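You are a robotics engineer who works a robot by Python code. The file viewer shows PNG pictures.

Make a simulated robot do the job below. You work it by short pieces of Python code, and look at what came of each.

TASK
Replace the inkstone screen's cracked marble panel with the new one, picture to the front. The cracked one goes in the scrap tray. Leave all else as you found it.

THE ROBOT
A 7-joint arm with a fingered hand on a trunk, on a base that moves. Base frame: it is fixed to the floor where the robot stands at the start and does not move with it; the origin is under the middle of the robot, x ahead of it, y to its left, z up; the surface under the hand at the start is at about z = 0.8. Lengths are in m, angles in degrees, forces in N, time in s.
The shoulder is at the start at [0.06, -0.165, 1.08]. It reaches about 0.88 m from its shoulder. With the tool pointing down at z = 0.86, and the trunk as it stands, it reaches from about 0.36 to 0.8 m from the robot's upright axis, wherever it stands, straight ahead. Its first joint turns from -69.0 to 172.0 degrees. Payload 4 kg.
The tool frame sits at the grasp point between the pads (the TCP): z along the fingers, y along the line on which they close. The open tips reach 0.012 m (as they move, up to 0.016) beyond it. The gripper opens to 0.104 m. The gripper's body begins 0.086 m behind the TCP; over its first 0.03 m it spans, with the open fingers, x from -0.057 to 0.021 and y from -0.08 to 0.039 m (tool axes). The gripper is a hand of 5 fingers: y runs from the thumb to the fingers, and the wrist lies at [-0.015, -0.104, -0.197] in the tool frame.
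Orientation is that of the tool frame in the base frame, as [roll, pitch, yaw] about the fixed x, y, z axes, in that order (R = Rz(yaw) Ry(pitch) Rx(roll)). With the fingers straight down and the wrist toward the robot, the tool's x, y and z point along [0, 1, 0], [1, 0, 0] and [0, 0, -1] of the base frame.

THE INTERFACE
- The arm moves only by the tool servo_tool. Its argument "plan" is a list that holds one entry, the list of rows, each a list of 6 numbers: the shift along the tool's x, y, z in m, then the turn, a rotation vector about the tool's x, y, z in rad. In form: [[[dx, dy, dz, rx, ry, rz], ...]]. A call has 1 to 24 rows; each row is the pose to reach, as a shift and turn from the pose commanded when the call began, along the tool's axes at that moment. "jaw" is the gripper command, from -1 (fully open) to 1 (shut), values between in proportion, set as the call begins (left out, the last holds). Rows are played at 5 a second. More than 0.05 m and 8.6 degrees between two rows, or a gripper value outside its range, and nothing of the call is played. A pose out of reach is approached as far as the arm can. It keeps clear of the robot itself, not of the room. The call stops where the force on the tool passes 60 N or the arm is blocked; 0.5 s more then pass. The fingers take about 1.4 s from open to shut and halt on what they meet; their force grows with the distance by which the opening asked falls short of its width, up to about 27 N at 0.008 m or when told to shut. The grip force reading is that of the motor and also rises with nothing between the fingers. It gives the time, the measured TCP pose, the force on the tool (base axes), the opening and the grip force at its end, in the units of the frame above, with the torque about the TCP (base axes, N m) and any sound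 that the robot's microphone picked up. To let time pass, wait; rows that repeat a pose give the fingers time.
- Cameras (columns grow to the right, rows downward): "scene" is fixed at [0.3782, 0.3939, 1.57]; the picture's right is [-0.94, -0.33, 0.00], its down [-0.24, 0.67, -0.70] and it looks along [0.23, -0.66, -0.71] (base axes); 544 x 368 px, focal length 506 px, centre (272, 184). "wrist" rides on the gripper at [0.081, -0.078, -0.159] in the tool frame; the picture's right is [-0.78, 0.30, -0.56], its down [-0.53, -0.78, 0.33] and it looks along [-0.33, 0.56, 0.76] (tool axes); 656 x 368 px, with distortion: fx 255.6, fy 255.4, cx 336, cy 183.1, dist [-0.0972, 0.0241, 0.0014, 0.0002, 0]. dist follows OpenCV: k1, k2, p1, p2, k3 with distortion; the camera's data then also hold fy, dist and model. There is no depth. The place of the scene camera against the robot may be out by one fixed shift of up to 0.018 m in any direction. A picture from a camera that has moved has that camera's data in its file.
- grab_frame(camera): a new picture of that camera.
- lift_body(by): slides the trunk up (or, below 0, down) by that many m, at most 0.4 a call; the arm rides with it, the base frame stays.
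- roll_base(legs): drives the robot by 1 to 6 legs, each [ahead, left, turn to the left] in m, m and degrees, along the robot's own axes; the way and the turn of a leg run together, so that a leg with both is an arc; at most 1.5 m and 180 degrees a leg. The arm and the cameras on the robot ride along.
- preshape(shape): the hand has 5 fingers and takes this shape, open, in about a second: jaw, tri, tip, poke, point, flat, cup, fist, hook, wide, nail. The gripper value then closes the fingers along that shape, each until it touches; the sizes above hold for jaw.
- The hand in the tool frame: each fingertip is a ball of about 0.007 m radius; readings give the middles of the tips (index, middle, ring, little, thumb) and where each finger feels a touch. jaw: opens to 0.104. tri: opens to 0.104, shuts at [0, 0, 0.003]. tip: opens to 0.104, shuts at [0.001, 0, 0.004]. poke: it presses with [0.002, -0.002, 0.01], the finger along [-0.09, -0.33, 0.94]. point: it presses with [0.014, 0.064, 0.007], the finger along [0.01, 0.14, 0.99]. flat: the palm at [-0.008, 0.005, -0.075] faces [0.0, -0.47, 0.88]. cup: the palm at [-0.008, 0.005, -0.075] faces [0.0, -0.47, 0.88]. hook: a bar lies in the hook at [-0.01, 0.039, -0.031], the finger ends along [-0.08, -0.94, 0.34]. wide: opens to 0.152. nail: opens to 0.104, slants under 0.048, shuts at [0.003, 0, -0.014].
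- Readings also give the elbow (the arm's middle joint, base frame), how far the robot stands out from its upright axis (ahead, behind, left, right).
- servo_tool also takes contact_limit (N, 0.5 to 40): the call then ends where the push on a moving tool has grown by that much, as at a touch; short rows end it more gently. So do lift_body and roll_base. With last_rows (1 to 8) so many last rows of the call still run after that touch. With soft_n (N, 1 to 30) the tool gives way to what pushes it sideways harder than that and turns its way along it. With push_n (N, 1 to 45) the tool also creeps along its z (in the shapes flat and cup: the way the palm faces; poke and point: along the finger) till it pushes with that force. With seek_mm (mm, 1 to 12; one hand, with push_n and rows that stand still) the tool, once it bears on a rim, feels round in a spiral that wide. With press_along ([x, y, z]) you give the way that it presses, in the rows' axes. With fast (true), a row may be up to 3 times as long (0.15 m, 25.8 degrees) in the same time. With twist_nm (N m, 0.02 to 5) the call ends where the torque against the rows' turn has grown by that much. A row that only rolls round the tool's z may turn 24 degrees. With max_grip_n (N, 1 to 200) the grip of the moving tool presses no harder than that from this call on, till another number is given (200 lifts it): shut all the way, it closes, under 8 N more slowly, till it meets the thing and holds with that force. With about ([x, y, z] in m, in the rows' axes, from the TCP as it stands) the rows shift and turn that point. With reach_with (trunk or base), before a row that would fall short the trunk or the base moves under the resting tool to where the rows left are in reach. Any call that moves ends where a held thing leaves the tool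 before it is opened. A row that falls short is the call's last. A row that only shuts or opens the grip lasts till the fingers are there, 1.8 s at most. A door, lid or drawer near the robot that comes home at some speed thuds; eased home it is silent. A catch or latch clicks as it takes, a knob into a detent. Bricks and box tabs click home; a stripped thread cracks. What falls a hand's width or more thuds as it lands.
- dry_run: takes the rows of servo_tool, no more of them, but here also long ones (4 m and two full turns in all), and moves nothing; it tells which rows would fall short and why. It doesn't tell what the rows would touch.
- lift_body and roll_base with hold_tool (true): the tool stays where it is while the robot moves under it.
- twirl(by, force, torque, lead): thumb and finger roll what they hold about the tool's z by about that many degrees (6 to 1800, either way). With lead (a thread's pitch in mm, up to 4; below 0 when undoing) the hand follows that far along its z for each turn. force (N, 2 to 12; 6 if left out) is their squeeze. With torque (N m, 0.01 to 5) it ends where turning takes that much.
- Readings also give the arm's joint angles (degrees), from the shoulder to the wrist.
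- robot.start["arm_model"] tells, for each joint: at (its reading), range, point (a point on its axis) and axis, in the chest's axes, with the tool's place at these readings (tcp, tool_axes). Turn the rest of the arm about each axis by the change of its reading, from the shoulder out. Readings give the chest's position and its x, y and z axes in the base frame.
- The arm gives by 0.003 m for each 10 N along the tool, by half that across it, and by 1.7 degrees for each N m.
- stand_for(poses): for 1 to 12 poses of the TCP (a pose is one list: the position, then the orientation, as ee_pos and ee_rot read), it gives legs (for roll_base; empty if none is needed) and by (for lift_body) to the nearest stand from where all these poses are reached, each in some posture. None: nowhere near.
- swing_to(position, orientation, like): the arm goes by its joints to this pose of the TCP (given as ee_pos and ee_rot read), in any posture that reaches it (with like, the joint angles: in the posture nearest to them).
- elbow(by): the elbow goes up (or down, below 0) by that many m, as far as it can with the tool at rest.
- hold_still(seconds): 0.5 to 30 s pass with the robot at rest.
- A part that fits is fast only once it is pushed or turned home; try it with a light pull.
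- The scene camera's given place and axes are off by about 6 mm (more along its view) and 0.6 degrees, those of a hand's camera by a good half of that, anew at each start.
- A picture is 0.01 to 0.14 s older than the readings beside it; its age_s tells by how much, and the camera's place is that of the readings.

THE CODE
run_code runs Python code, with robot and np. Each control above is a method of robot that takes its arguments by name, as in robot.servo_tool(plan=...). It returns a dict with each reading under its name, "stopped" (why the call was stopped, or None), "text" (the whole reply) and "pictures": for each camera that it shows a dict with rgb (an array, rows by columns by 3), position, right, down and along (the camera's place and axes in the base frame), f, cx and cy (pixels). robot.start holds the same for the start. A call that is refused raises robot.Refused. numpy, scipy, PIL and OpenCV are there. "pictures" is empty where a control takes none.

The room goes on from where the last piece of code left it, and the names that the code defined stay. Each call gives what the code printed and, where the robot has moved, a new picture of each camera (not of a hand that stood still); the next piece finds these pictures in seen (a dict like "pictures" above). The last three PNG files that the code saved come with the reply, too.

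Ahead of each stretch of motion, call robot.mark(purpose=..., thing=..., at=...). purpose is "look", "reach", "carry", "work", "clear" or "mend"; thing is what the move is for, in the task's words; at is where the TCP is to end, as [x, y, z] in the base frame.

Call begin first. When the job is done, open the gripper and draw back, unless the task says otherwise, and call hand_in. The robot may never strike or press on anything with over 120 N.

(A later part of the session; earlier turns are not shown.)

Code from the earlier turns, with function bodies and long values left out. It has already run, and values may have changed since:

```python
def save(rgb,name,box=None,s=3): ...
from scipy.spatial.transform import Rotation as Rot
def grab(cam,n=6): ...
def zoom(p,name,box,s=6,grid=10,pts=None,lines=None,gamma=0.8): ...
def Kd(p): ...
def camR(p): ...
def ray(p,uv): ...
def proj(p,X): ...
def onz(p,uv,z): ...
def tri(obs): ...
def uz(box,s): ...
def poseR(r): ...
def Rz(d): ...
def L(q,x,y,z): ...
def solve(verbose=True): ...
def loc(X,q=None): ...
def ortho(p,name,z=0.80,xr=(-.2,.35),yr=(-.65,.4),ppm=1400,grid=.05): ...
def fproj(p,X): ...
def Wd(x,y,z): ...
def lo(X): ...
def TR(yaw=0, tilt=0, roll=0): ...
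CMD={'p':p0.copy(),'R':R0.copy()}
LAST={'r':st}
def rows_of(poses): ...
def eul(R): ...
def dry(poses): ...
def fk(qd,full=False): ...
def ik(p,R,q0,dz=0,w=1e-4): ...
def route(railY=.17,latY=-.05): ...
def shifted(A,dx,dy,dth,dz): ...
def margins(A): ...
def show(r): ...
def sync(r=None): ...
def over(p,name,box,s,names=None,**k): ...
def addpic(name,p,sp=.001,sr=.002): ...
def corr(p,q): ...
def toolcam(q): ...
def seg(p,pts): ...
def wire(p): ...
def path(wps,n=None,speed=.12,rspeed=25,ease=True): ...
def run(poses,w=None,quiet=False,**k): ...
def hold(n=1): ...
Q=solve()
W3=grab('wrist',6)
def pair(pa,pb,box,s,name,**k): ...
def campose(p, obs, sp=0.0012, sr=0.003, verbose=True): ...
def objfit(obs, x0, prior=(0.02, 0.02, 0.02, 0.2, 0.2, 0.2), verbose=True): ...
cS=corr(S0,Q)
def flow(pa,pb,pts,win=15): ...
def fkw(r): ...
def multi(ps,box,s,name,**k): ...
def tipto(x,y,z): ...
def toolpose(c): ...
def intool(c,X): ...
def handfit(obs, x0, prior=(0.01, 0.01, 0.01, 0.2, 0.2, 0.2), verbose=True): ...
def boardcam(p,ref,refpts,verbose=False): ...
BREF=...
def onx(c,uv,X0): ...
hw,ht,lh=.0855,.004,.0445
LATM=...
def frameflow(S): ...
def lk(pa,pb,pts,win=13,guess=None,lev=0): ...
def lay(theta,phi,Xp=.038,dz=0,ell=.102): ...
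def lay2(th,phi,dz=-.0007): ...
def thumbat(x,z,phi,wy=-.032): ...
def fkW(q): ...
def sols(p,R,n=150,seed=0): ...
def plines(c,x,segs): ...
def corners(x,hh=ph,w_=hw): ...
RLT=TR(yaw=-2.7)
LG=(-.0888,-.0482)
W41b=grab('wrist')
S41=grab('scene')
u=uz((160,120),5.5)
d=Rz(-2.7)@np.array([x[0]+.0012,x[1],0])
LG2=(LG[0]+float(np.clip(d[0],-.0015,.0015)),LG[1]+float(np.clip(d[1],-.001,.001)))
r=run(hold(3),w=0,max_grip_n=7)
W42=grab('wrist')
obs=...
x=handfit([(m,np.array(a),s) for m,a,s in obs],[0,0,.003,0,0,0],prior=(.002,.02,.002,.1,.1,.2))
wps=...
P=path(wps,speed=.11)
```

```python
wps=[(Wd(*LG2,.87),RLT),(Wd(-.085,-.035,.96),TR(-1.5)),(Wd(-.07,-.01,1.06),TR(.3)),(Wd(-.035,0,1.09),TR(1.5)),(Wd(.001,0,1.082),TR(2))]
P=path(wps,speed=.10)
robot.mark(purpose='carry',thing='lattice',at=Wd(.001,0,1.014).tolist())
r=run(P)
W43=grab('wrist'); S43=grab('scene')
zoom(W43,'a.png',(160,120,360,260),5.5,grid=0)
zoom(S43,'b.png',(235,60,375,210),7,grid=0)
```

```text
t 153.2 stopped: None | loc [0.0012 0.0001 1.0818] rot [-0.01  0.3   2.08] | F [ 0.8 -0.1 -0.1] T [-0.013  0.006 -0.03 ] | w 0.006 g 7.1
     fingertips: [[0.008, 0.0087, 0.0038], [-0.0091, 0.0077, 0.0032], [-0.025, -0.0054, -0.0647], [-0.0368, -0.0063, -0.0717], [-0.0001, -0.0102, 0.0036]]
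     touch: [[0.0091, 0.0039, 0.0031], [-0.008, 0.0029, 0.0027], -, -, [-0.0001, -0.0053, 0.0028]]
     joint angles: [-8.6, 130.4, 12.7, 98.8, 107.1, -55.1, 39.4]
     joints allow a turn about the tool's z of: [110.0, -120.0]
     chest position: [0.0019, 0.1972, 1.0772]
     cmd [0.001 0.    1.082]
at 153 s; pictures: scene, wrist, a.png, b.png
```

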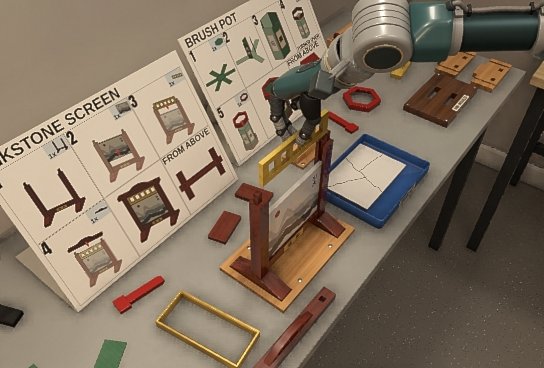

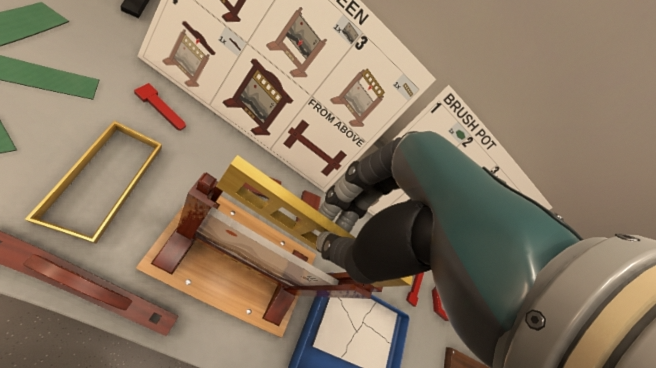

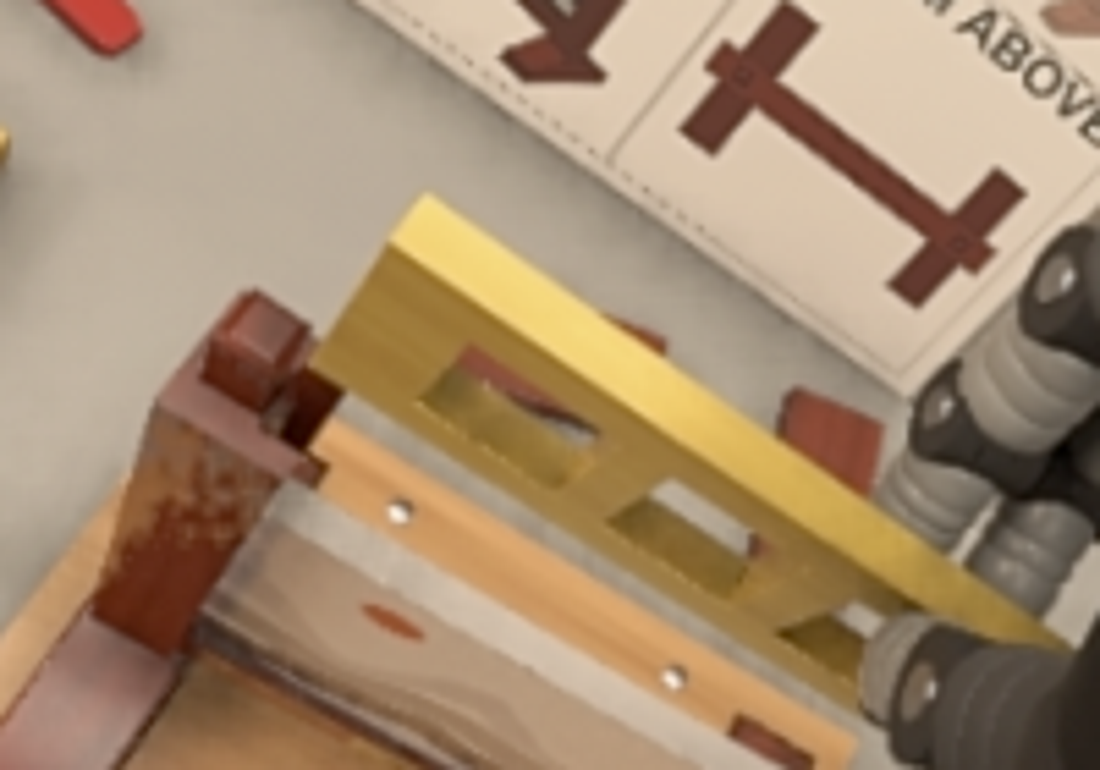

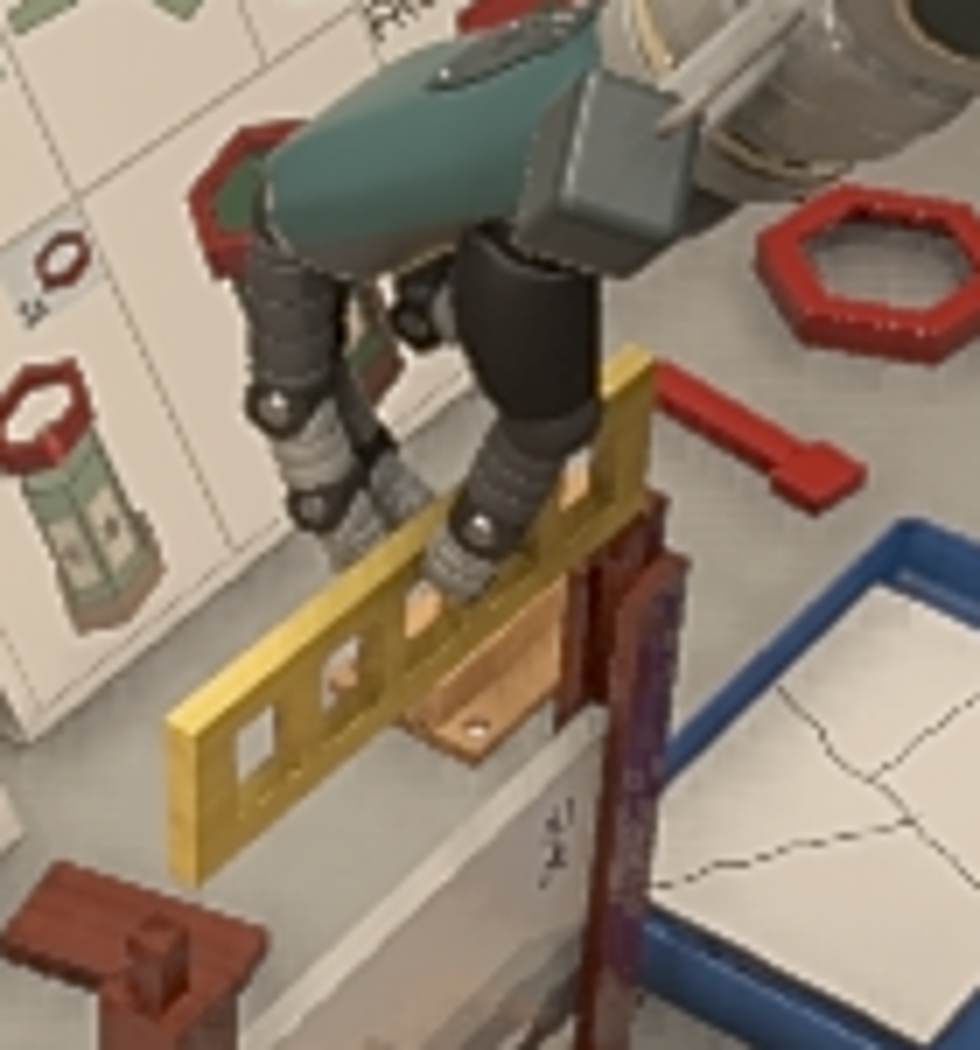

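```python
cW=boardcam(W43,W3,BREF,verbose=True)
us=uz((235,60),7)
print(hw,ht,lh)
for H in (.0415,.0445):
    ob=[(cW,LATM[0],u(427,191),.4),(cW,LATM[1],u(389,241),.4),(cW,(-ht,hw,-H),u(310,369),.5),(cW,LATM[4],u(469,341),.7),(cW,LATM[6],u(668,476),.7),
        (cS,LATM[0],us(165,716),.4),(cS,LATM[1],us(191,733),.4),(cS,(-ht,hw,-H),us(198,886),.4),(cS,(ht,hw,-H),us(173,870),.5),(cS,(-ht,-hw,0),us(655,360),.4),(cS,(ht,-hw,0),us(630,344),.4)]
    x=objfit([(c,m,np.array(a),s) for c,m,a,s in ob],[0,0,1.084,0,0,0])
    R=Rot.from_rotvec(x[3:]).as_matrix()
    print('bottom left',(x[:3]+R@[0,hw,-H]).round(4),'bottom right',(x[:3]+R@[0,-hw,-H]).round(4))
tp,tR=toolpose(cW); print(loc(tp))
post=[(-.0106,.101,1.0165),(-.0106,.080,1.0165),(.0106,.101,1.0165),(-.0106,-.080,1.0165),(-.0106,-.101,1.0165),(.0106,-.080,1.0165),(-.006,.08,1.0165),(-.006,.0875,1.0165),(.006,.0875,1.0165),(.006,.08,1.0165),(-.006,-.08,1.0165),(.006,-.08,1.0165),(0,.0936,1.034),(0,-.0936,1.034)]
PW=[L(Q,*p) for p in post]
zoom(W43,'a.png',(175,155,245,225),14,grid=0,pts=proj(cW,PW))
zoom(S43,'b.png',(235,100,345,215),9,grid=0,pts=proj(cS,PW))
```

```text
cam shift [ 0.     -0.0004 -0.0013  0.0002 -0.0006 -0.0003] res [ 0.   0.4  0.4  0.4  0.5  0.2 -0.6 -0.4  0.1 -0.3 -0.5 -0.1  0.1 -0.2 -0.2  0. ]
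0.0855 0.004 0.0445
pos [-0.0002 -0.0002  1.0849] ± [0.0003 0.0001 0.0004] rot [1.39 2.18 0.17] ± [0.24 0.52 0.2 ] 
 res [ 0.6 -0.5  0.8 -1.  -1.2 -2.2  0.2  0.8  1.3  0.9  0.7  2.2  2.4  1.6  1.1  0.7 -0.5  0.7  0.9 -1.2 -0.6  0.3]
bottom left [-0.002   0.0863  1.0455] bottom right [-0.0015 -0.0846  1.0413]
pos [-0.0005 -0.0002  1.0855] ± [0.0003 0.0001 0.0004] rot [1.54 0.43 0.25] ± [0.24 0.48 0.2 ] 
 res [ 0.8 -0.8  0.7 -0.7 -1.4 -2.1  0.5  0.6  1.8  0.7  1.3  1.2  3.1  0.9 -0.1  2.9 -1.4  2.2  1.2 -1.5 -0.3 -0.3]
bottom left [-0.0012  0.0865  1.0433] bottom right [-0.0004 -0.0845  1.0387]
[0.001  0.0006 1.0812]
at 153 s; pictures: a.png, b.png
```

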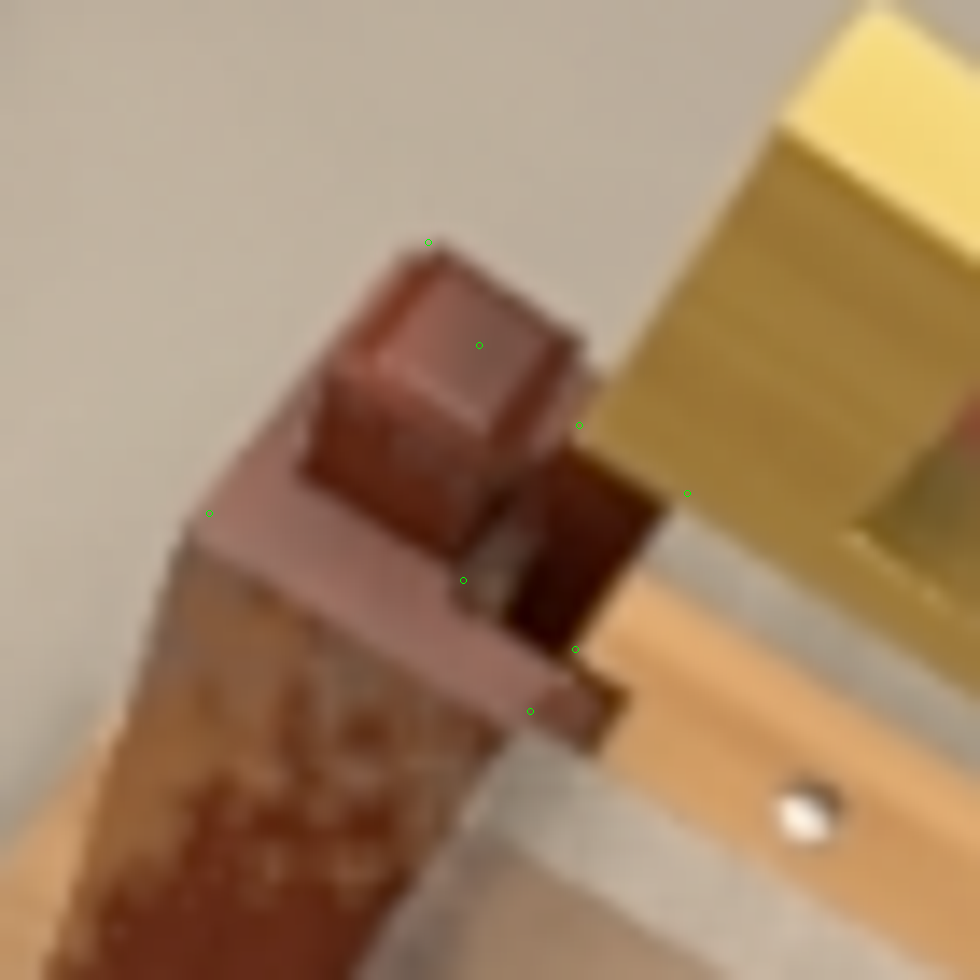

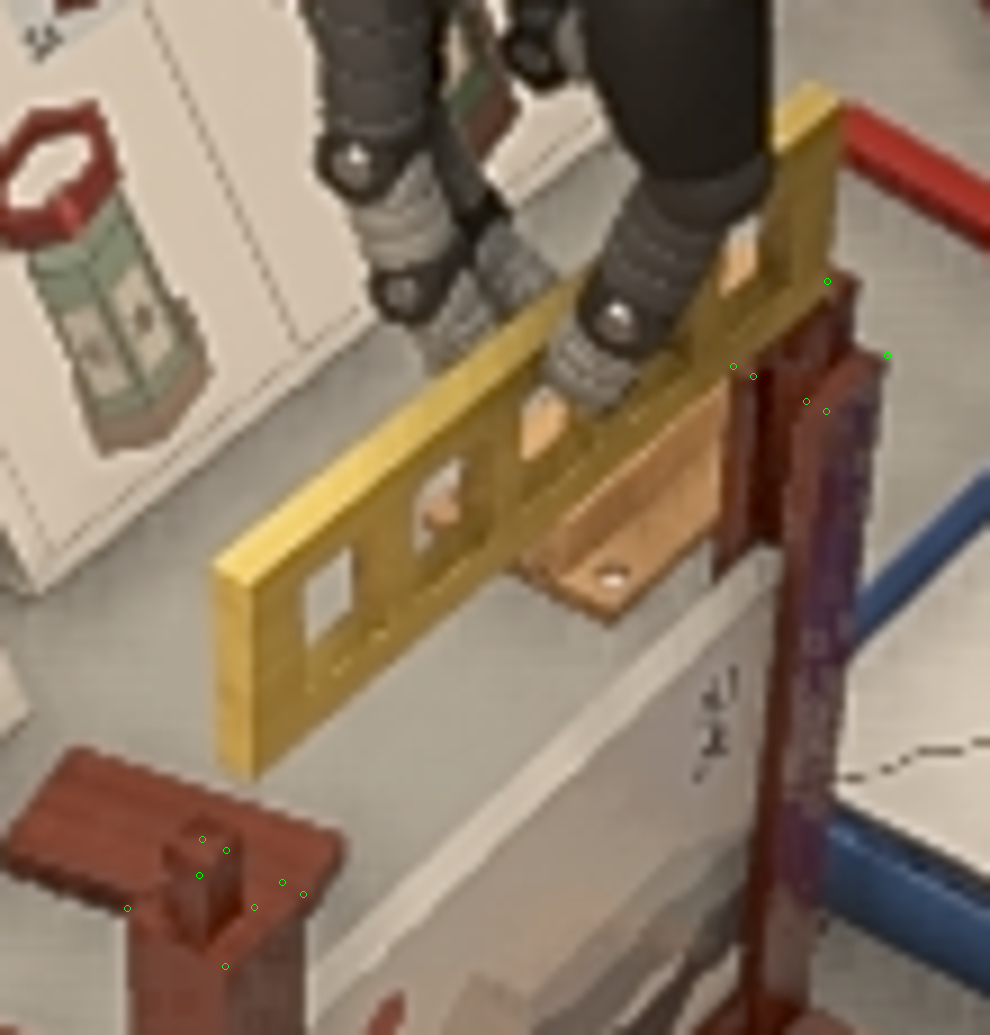

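```python
RLI=TR(1.8,1.2,-1.4)
r=run(path([(Wd(.0004,.0002,1.0615),RLI)],speed=.03))
W44=grab('wrist'); S44=grab('scene')
cW=boardcam(W44,W3,BREF,verbose=True)
zoom(W44,'a.png',(160,120,360,260),5.5,grid=0)
zoom(W44,'c.png',(180,145,250,215),14,grid=0)
zoom(S44,'b.png',(235,100,345,215),9,grid=0)
```

```text
t 154.5 stopped: None | loc [0.0001 0.0012 1.0621] rot [-1.18 -0.92  2.09] | F [-0.9 -0.3 -0.5] T [ 0.006 -0.019 -0.03 ] | w 0.0041 g 6.6
     fingertips: [[0.0077, 0.0095, 0.0035], [-0.0097, 0.0079, 0.0042], [-0.0252, -0.0043, -0.0653], [-0.0368, -0.0063, -0.0717], [-0.0001, -0.0102, 0.0036]]
     touch: [[0.0079, 0.0041, 0.0037], [-0.0081, 0.0034, 0.0039], -, -, [-0.0001, -0.0037, 0.003]]
     joint angles: [-8.7, 130.2, 10.6, 102.2, 102.5, -51.9, 43.3]
     joints allow a turn about the tool's z of: [110.0, -130.0]
     chest position: [0.0015, 0.1973, 1.0772]
     cmd [0.0004 0.0002 1.0615]
cam shift [-0.0008 -0.0002 -0.0013  0.0011  0.0014 -0.0009] res [ 0.   0.4  0.4  0.4  0.5  0.1 -0.6 -0.5  0.  -0.3 -0.5 -0.1  0.2 -0.  -0.2  0.1]
at 155 s; pictures: scene, wrist, a.png, c.png, b.png
```

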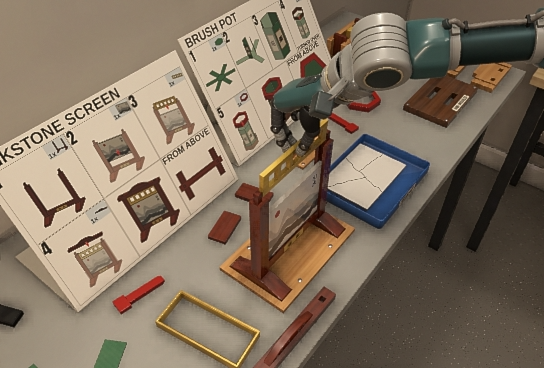

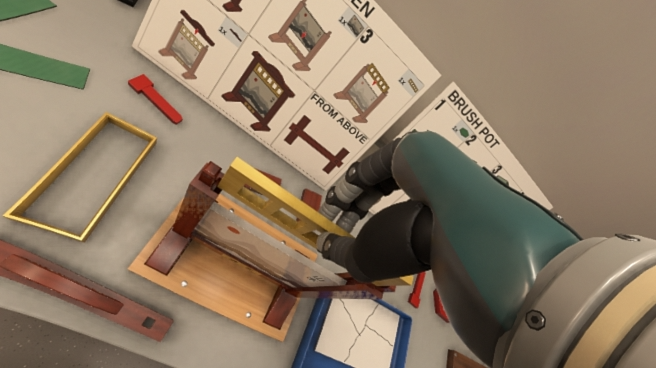

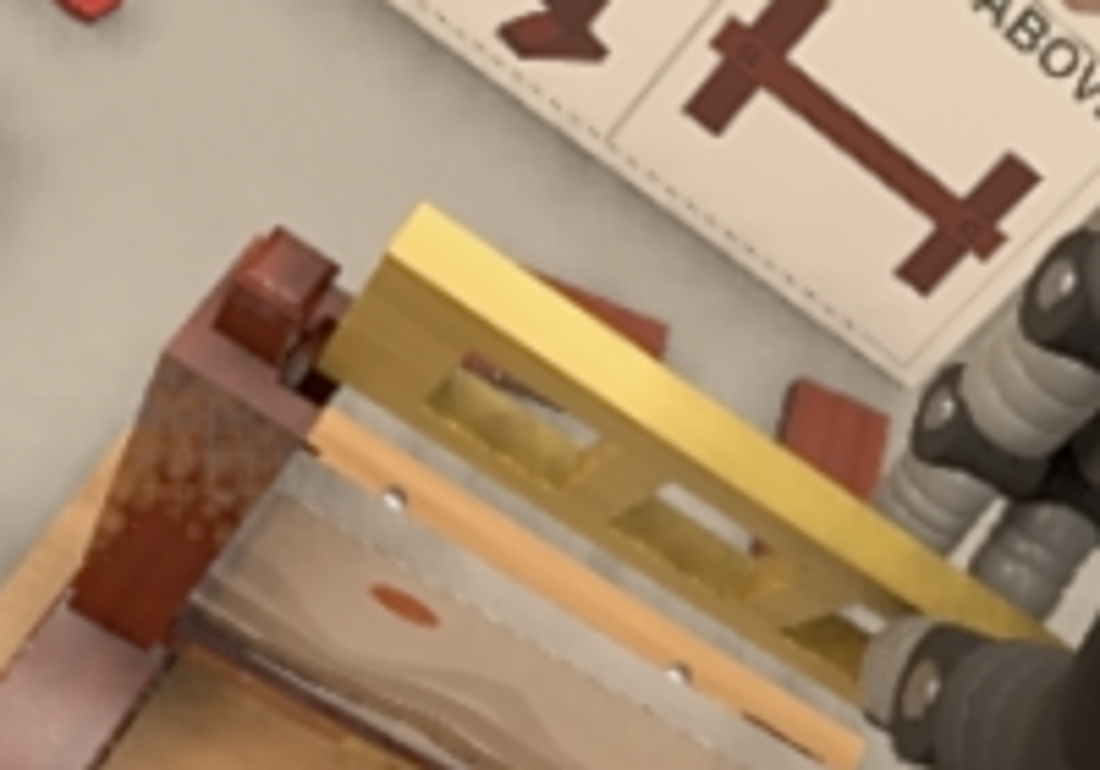

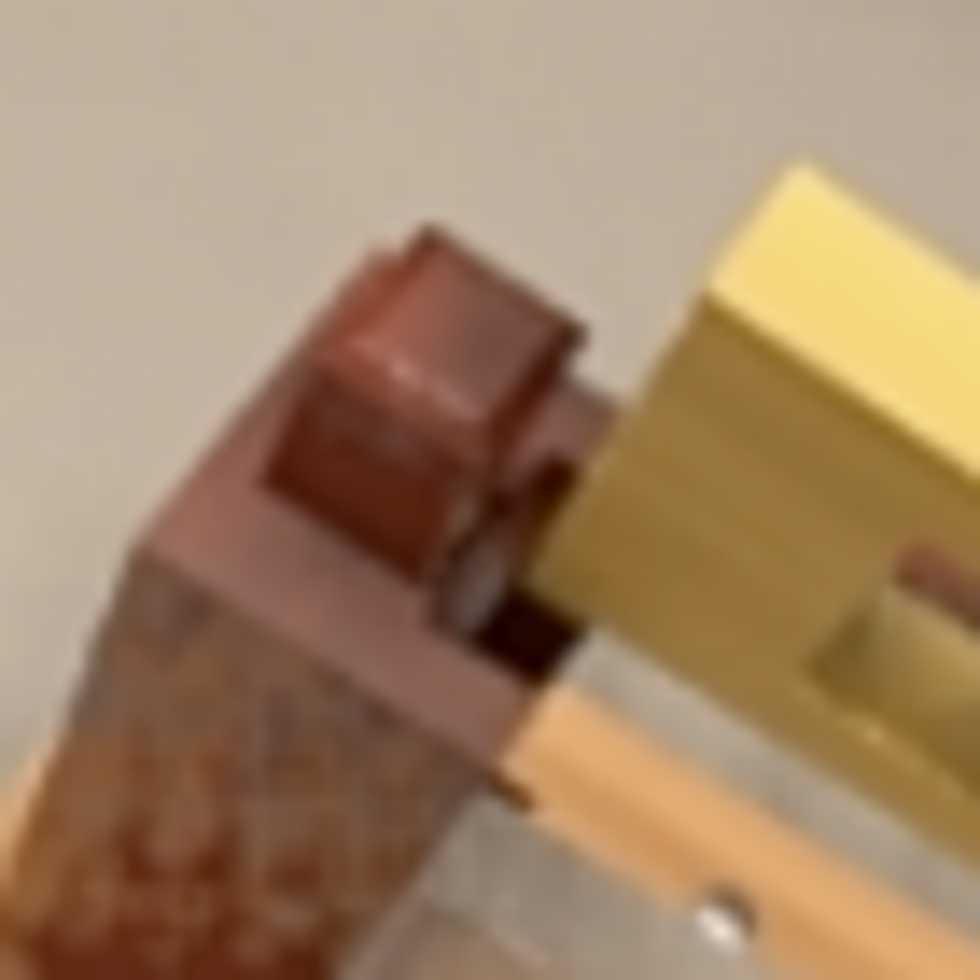

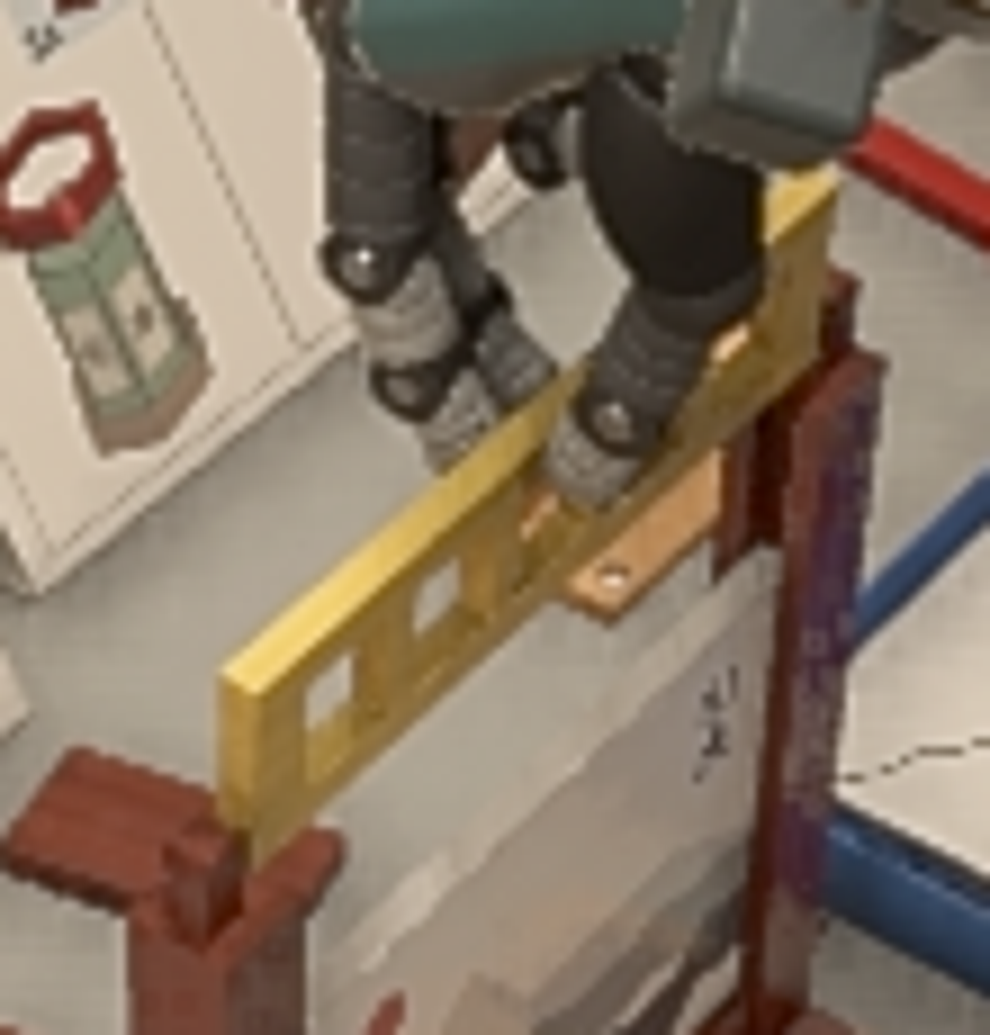

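```python
uc=uz((180,145),14); us=uz((235,100),9)
for H in (.0415,.043):
    ob=[(cW,LATM[0],uc(800,153),.4),(cW,LATM[1],uc(706,290),.4),(cW,(-ht,hw,-H),uc(520,577),.4),(cW,LATM[4],u(468,350),.7),(cW,LATM[6],u(666,482),.7),
        (cS,LATM[0],us(216,676),.4),(cS,LATM[1],us(250,698),.4),(cS,(-ht,hw,-H),us(255,875),.5),(cS,(-ht,-hw,0),us(840,181),.4),(cS,(-ht,-hw,-H),us(820,357),.5)]
    x=objfit([(c,m,np.array(a),s) for c,m,a,s in ob],[0,0,1.064,0,0,0])
    R=Rot.from_rotvec(x[3:]).as_matrix()
    print('bottom left',(x[:3]+R@[0,hw,-H]).round(4),'bottom right',(x[:3]+R@[0,-hw,-H]).round(4))
for n,p in dict(outer=(135,545),lipend=(440,622),lipinner=(530,688),frontinner=(490,765),backlipend=(560,455)).items():
    print(n,loc(onz(cW,uc(*p),1.0165)).round(4))
print('tenon',loc(onz(cW,uc(462,330),1.034)).round(4), loc(onz(cW,uc(265,483),1.0165)).round(4), loc(onz(cW,uc(425,585),1.0165)).round(4))
print('scene',[loc(onz(cS,us(*p),1.0165)).round(4) for p in [(887,360),(795,412),(815,425),(128,912),(226,968)]])
```

```text
pos [-0.0006 -0.0002  1.0634] ± [0.0004 0.0001 0.0005] rot [-0.63 -0.92 -0.09] ± [0.24 0.48 0.21] 
 res [ 0.3  0.4 -0.3 -1.5 -0.   0.2  0.   0.1  1.3  0.5  0.1  0.8  1.4  0.8 -0.2 -0.1  0.   0.6 -0.2 -0.3]
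bottom left [0.0002 0.0848 1.021 ] bottom right [-0.0001 -0.0862  1.0229]
pos [-0.0008 -0.0002  1.0638] ± [0.0004 0.0001 0.0005] rot [-0.75 -1.72 -0.13] ± [0.24 0.46 0.21] 
 res [ 0.3  0.2 -0.5 -1.5  0.2  0.4  0.2 -0.1  1.5  0.4  0.3  0.5  1.5  0.7 -0.6  0.8  0.4  0.1 -0.6  0.3]
bottom left [0.0007 0.0848 1.0198] bottom right [ 0.0002 -0.0862  1.022 ]
outer [-0.012   0.1014  1.0165]
lipend [-0.0066  0.0869  1.0165]
lipinner [-0.007   0.0811  1.0165]
frontinner [-0.0118  0.0804  1.0165]
backlipend [0.0053 0.0872 1.0165]
tenon [0.0002 0.0941 1.034 ] [-0.0054  0.0983  1.0165] [-0.0053  0.0887  1.0165]
scene [array([-0.0112, -0.0998,  1.0165]), array([-0.0059, -0.0762,  1.0165]), array([-0.011 , -0.0754,  1.0165]), array([0.01  , 0.1015, 1.0165]), array([-0.0109,  0.1012,  1.0165])]
at 155 s; pictures: none, as the robot has not moved
```

```python
RLI=TR(1.85,.6,-.9)
P=path([(Wd(.0002,.0004,1.058),RLI),(Wd(.0002,.0004,1.0125),RLI)],speed=.025,n=12,ease=False)
r=run(P,contact_limit=2.5)
print(r['text'])
W45=grab('wrist'); S45=grab('scene')
zoom(W45,'a.png',(160,120,360,260),5.5,grid=0)
zoom(S45,'b.png',(235,100,345,215),9,grid=0)
```

```text
t 156.2 stopped: stopped in row 6: the force on the tool changed by as much as was asked; the commanded pose now lies on the row's line, as far along as the tool got | loc [-0.0006  0.0021  1.046 ] rot [-0.69 -0.61  2.09] | F [0.2 1.6 0.9] T [ 0.006 -0.019  0.04 ] | w 0.0043 g 7.5
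     fingertips: [[0.0077, 0.0095, 0.0035], [-0.0097, 0.0079, 0.0042], [-0.0252, -0.0043, -0.0653], [-0.0368, -0.0063, -0.0717], [-0.0001, -0.0102, 0.0036]]
     touch: [[0.008, 0.0039, 0.004], [-0.0092, 0.0025, 0.0046], -, -, [-0.0002, -0.0037, 0.0031]]
     joint angles: [-9.4, 130.0, 9.2, 103.4, 101.4, -49.8, 44.7]
     joints allow a turn about the tool's z of: [120.0, -140.0]
     chest position: [0.003, 0.1982, 1.0768]
     stopped in row 6: the force on the tool changed by as much as was asked; the commanded pose now lies on the row's line, as far along as the tool got
     cmd [-0.0006  0.0021  1.046 ]
t: 156.2
ee_pos: [0.5304, -0.1713, 1.046]
ee_rot: [179.4, 0.7, 73.4]
wrist_force: [0.7, 1.5, 0.9]
wrist_torque: [0.0, -0.02, 0.04]
gripper_width: 0.0043
gripper_force: 7.5
shape: tri
fingertips: [[0.0077, 0.0095, 0.0035], [-0.0097, 0.0079, 0.0042], [-0.0252, -0.0043, -0.0653], [-0.0368, -0.0063, -0.0717], [-0.0001, -0.0102, 0.0036]]
touch: [[0.008, 0.0039, 0.004], [-0.0092, 0.0025, 0.0046], -, -, [-0.0002, -0.0037, 0.0031]]
joint angles: [-9.4, 130.0, 9.2, 103.4, 101.4, -49.8, 44.7]
elbow: [0.1151, -0.2242, 1.2911]
joints allow a turn about the tool's z of: [120.0, -140.0]
trunk travel left (down, up): [-0.572, 0.338]
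robot x, y, heading: [-0.0034, 0.2002, -0.0]
stands out: [0.578, 0.24, 0.24, 0.504]
chest position: [0.003, 0.1982, 1.0768]
chest axes: [[1.0, -0.0018, -0.0018], [0.0018, 1.0, 0.003], [0.0018, -0.003, 1.0]]
stopped in row 6: the force on the tool changed by as much as was asked; the commanded pose now lies on the row's line, as far along as the tool got
at 156 s; pictures: scene, wrist, a.png, b.png
```

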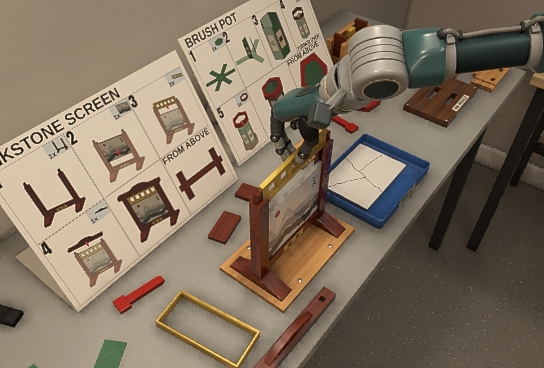

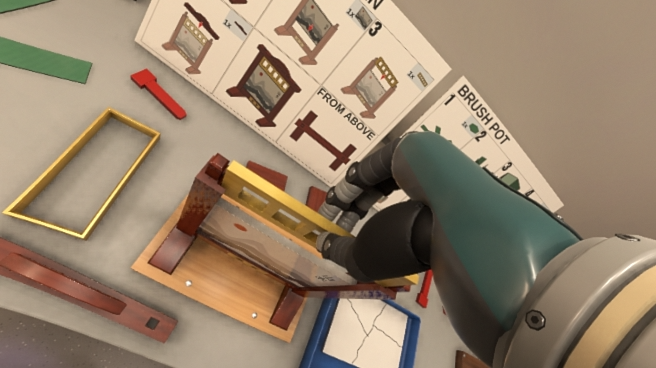

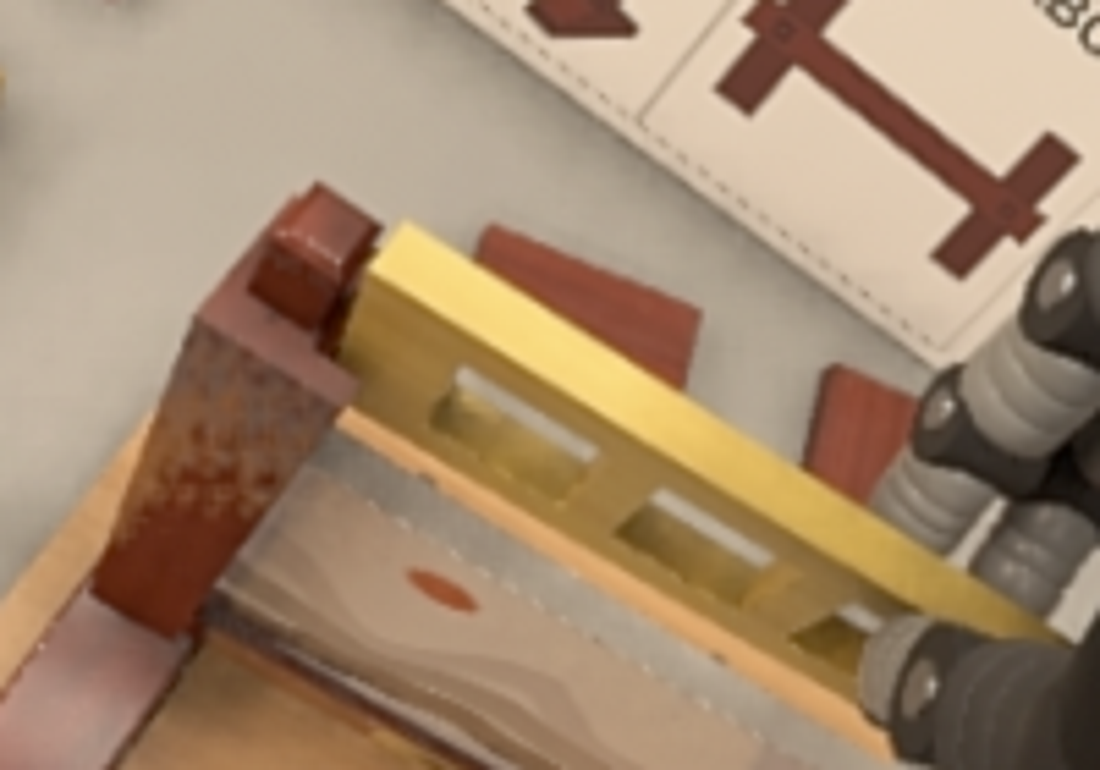

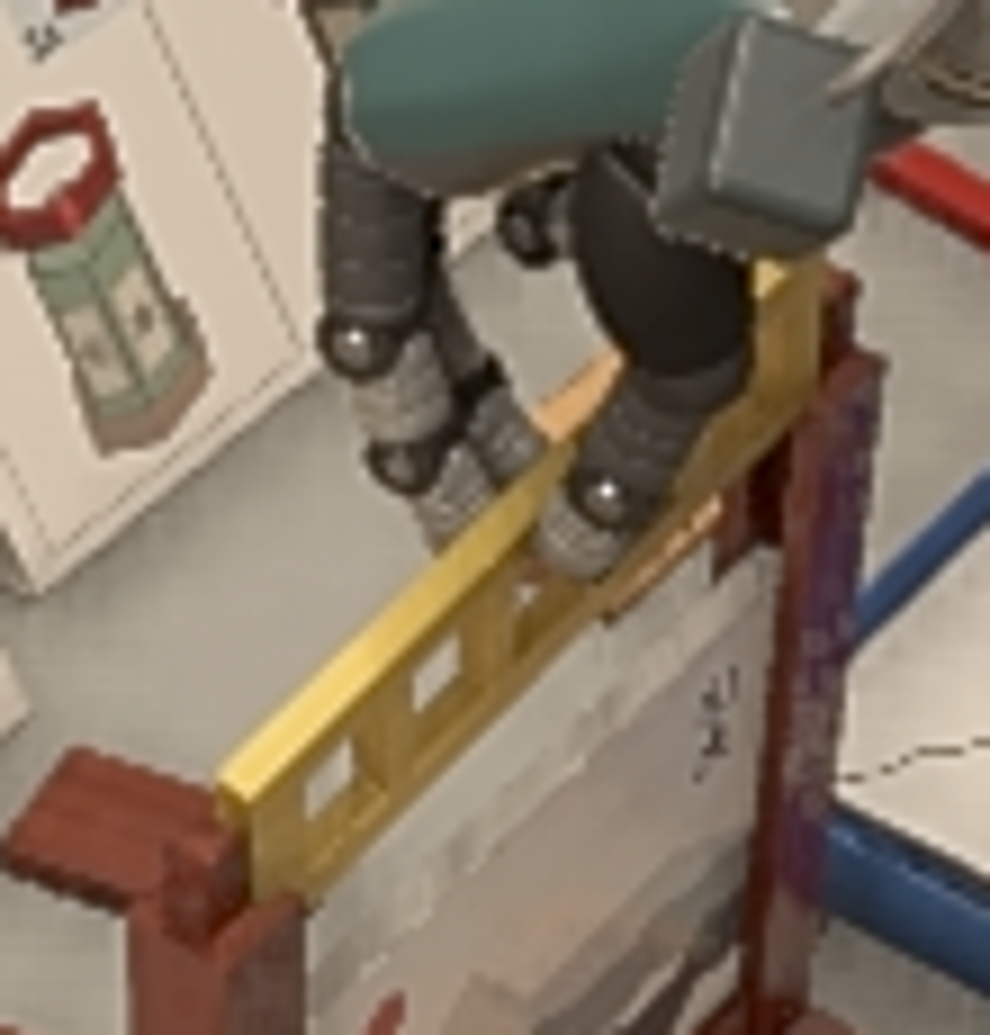

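```python
cW=boardcam(W45,W3,BREF,verbose=True)
H=.042
ob=[(cW,LATM[0],u(404,220),.4),(cW,LATM[1],u(368,268),.4),(cW,LATM[4],u(461,366),.7),(cW,LATM[6],u(660,487),.7),(cW,LATM[8],u(846,603),.7),
    (cS,LATM[0],us(215,780),.4),(cS,LATM[1],us(245,802),.4),(cS,(-ht,-hw,0),us(822,245),1.5)]
x=objfit([(c,m,np.array(a),s) for c,m,a,s in ob],[0,0,1.048,0,0,0])
R=Rot.from_rotvec(x[3:]).as_matrix()
print('bottom left',(x[:3]+R@[0,hw,-H]).round(4),'bottom right',(x[:3]+R@[0,-hw,-H]).round(4))
print('top left',(x[:3]+R@[0,hw,0]).round(4),'top right',(x[:3]+R@[0,-hw,0]).round(4))
tp,tR=toolpose(cW); print(loc(tp))
cor=[L(Q,*(x[:3]+R@[a*ht,b*hw,c])) for a in(-1,1) for b in (-1,1) for c in (0,-H)]
multi([S43,S44,S45],(310,115,340,165),11,'b.png')
zoom(S45,'a.png',(300,110,345,170),16,grid=0,pts=proj(cS,cor))
zoom(W45,'c.png',(350,250,450,320),10,grid=0,pts=proj(cW,cor))
```

```text
cam shift [ 0.0004 -0.0005 -0.001  -0.0001 -0.0013 -0.0007] res [-0.   0.4  0.4  0.5  0.5  0.2 -0.6 -0.4  0.1 -0.4 -0.6 -0.1  0.2 -0.1 -0.1  0. ]
pos [-0.0006  0.002   1.0452] ± [0.0009 0.0002 0.001 ] rot [-3.02 -1.75  0.67] ± [0.75 2.74 0.55] 
 res [ 0.8 -0.7  0.4 -0.1 -1.4 -0.6 -0.5  0.2  1.   0.1 -0.2  1.   2.1  1.  -0.1  0.4]
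bottom left [-0.0002  0.0852  0.9987] bottom right [ 0.0016 -0.0856  1.0078]
top left [-0.0015  0.0874  1.0407] top right [ 0.0003 -0.0834  1.0497]
[-0.0001  0.0023  1.045 ]
at 156 s; pictures: b.png, a.png, c.png
```

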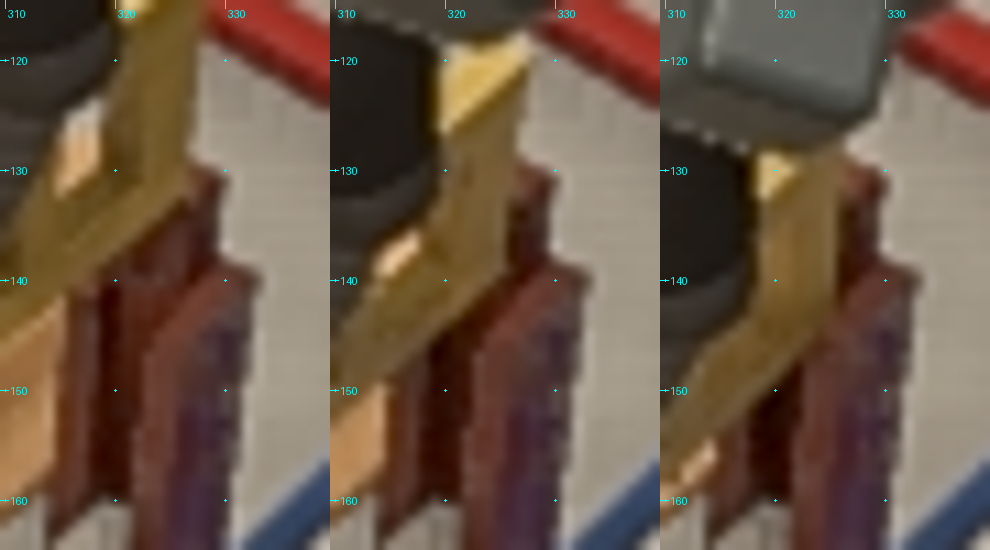

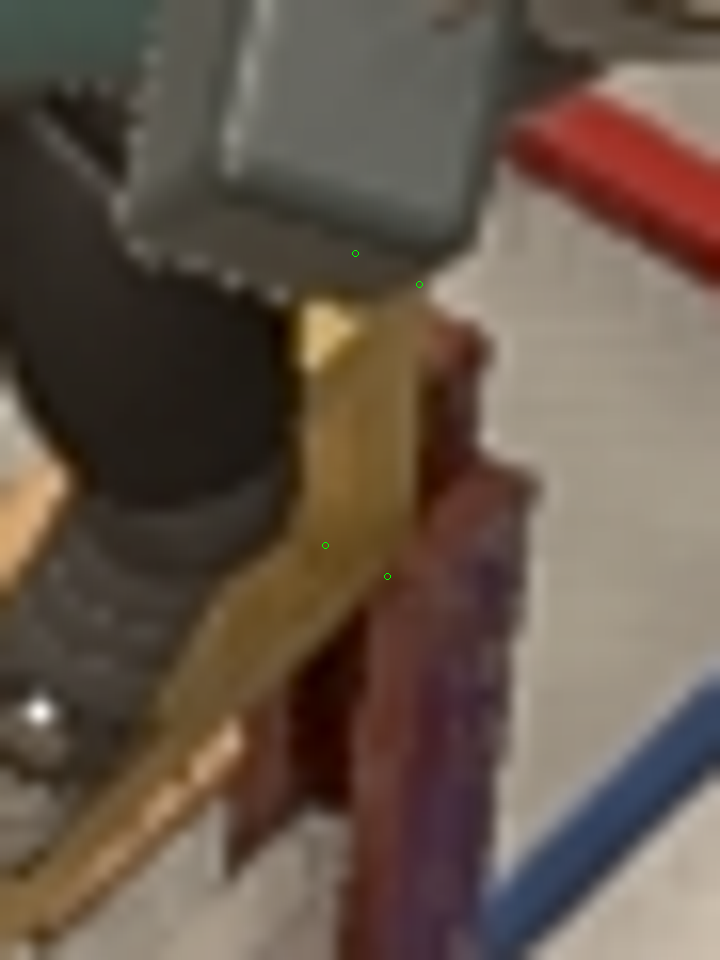

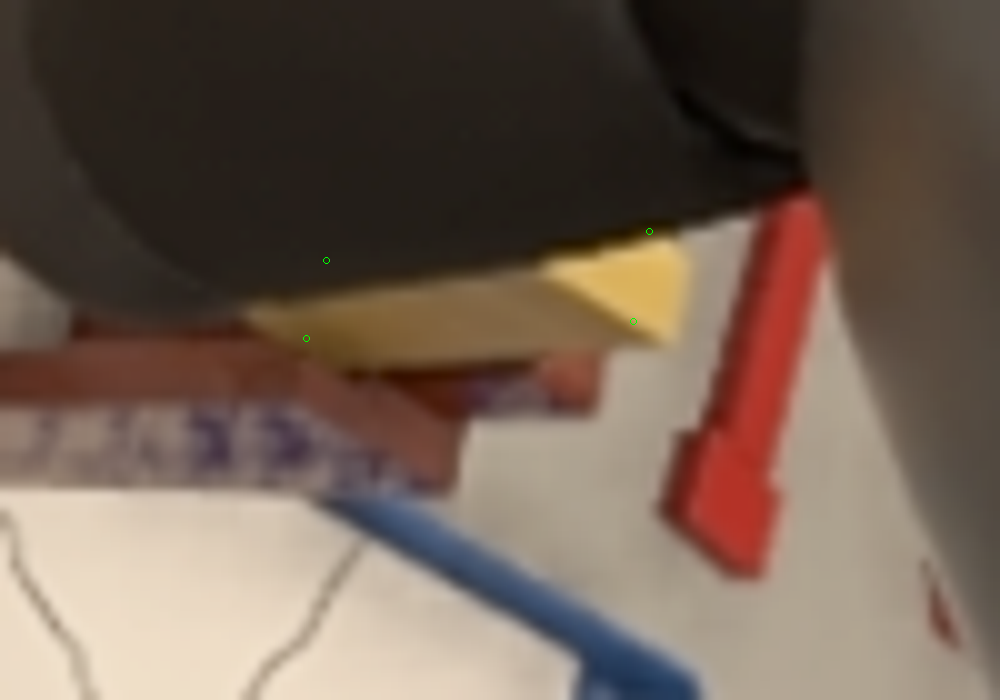

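```python
ua=uz((300,110),16); ud=uz((350,250),10)
for H in (.0415,.043):
    ob=[(cW,LATM[0],u(404,220),.4),(cW,LATM[1],u(368,268),.4),(cW,LATM[4],u(461,366),.7),(cW,LATM[6],u(660,487),.7),(cW,LATM[8],u(846,603),.7),
    (cS,LATM[0],us(215,780),.4),(cS,LATM[1],us(245,802),.4),(cW,(-ht,-hw,0),ud(674,347),.4),(cW,(-ht,-hw,-H),ud(343,373),.6),(cS,(-ht,-hw,-H),ua(415,525),.6)]
    x=objfit([(c,m,np.array(a),s) for c,m,a,s in ob],[0,0,1.048,0,0,0])
    R=Rot.from_rotvec(x[3:]).as_matrix()
    print('bottom left',(x[:3]+R@[0,hw,-H]).round(4),'bottom right',(x[:3]+R@[0,-hw,-H]).round(4))
    print('top left',(x[:3]+R@[0,hw,0]).round(4),'top right',(x[:3]+R@[0,-hw,0]).round(4))
multi([W43,W44,W45],(365,265,425,305),9,'b.png')
zoom(W44,'a.png',(350,250,450,320),10,grid=0)
print('post',loc(onz(cW,ud(455,495),1.0165)).round(4),loc(onz(cW,ud(290,400),1.0165)).round(4),loc(onz(cW,ud(300,360),1.0165)).round(4))
```

```text
pos [-0.0018  0.0023  1.0476] ± [0.0002 0.0002 0.0004] rot [-4.86 -1.49 -0.27] ± [0.25 0.81 0.16] 
 res [ 0.7 -0.8 -0.1 -0.5 -1.2 -0.4  0.   0.6  2.3  1.1 -0.5  1.3  1.7  1.4 -0.2 -0.   0.8 -0.7  0.4  1.9]
bottom left [-0.0003  0.084   0.999 ] bottom right [-0.0013 -0.0864  1.0135]
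top left [-0.0013  0.0875  1.0404] top right [-0.0023 -0.0829  1.0548]
pos [-0.0018  0.0023  1.0477] ± [0.0002 0.0002 0.0004] rot [-5.08 -1.92 -0.31] ± [0.25 0.78 0.16] 
 res [ 0.7 -0.8 -0.1 -0.4 -1.1 -0.5  0.1  0.5  2.4  1.  -0.6  1.4  1.5  1.6  0.7  0.1 -0.1 -0.9  0.2  2.5]
bottom left [0.0002 0.0837 0.9973] bottom right [-0.001  -0.0867  1.0124]
top left [-0.0012  0.0875  1.0401] top right [-0.0024 -0.0828  1.0553]
post [-0.0119 -0.1001  1.0165] [-0.012  -0.0776  1.0165] [-0.0082 -0.0777  1.0165]
at 156 s; pictures: b.png, a.png
```

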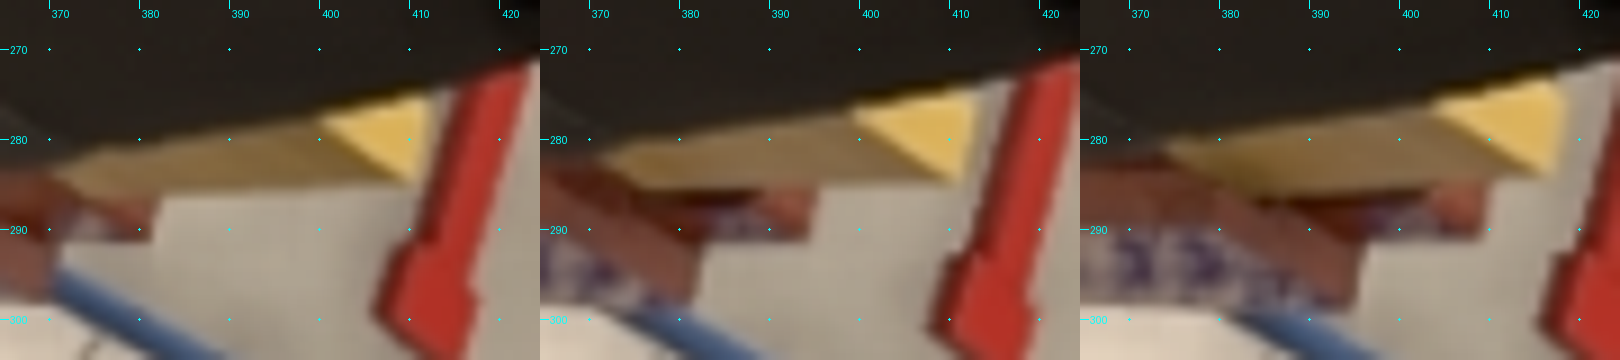

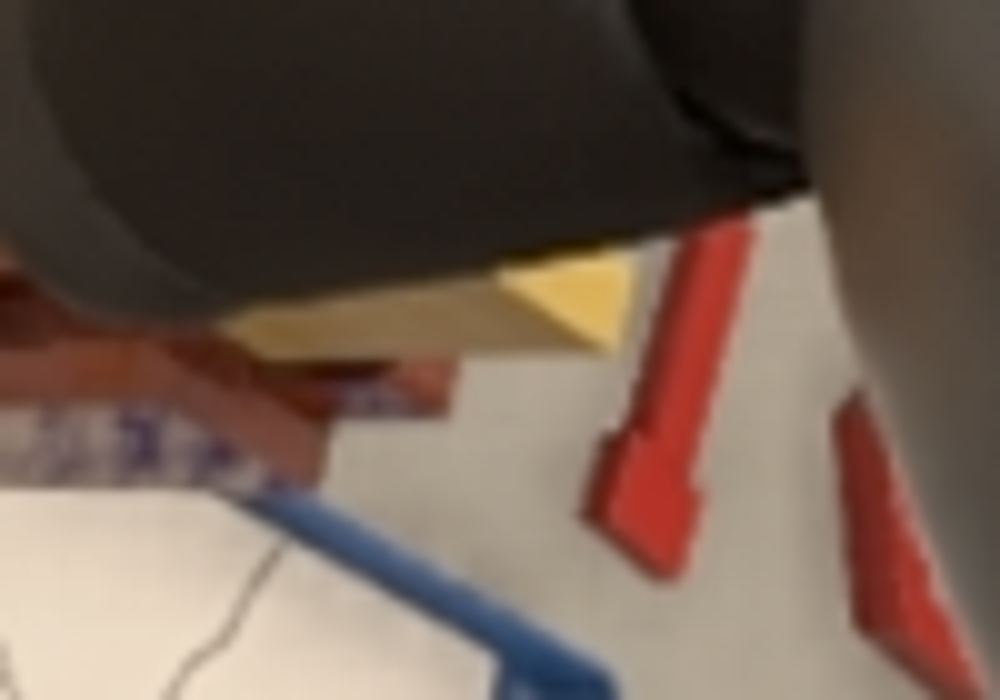

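```python
p0=lo(CMD['p']); print(p0)
RLI=TR(2.2,0,3.6)
robot.mark(purpose='carry',thing='lattice',at=Wd(.0002,.0006,1.014).tolist())
r=run(path([(Wd(p0[0]+.0008,p0[1]-.0011,p0[2]),RLI)],n=6),contact_limit=3)
W46=grab('wrist'); S46=grab('scene')
zoom(W46,'a.png',(160,120,360,260),5.5,grid=0)
zoom(S46,'b.png',(235,100,345,215),9,grid=0)
zoom(W46,'c.png',(350,250,450,320),10,grid=0)
cW=boardcam(W46,W3,BREF,verbose=True); tp,tR=toolpose(cW); print(loc(tp))
```

```text
[-0.0006  0.0021  1.046 ]
t 157.5 stopped: None | loc [0.0009 0.0005 1.0484] rot [ 3.1  -0.04  2.28] | F [-0.2  3.1  0.9] T [ 0.009  0.003 -0.05 ] | w 0.0043 g 7.5
     fingertips: [[0.0077, 0.0095, 0.0035], [-0.0097, 0.0079, 0.0042], [-0.0252, -0.0043, -0.0653], [-0.0368, -0.0063, -0.0717], [0.0009, -0.0104, 0.0031]]
     touch: [[0.0078, 0.0036, 0.0043], [-0.009, 0.0032, 0.0036], -, -, [-0.0002, -0.0041, 0.0035]]
     joint angles: [-8.7, 127.0, 9.6, 102.1, 103.9, -50.0, 42.3]
     joints allow a turn about the tool's z of: [120.0, -130.0]
     chest position: [0.0029, 0.1983, 1.0768]
     cmd [0.0002 0.001  1.046 ]
cam shift [-0.0001  0.0004 -0.0008  0.0017  0.     -0.0005] res [-0.1  0.4  0.3  0.4  0.5  0.1 -0.4 -0.4  0.  -0.3 -0.5 -0.2  0.4 -0.1 -0.2 -0. ]
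[ 0.001  -0.      1.0457]
at 158 s; pictures: scene, wrist, a.png, b.png, c.png
```

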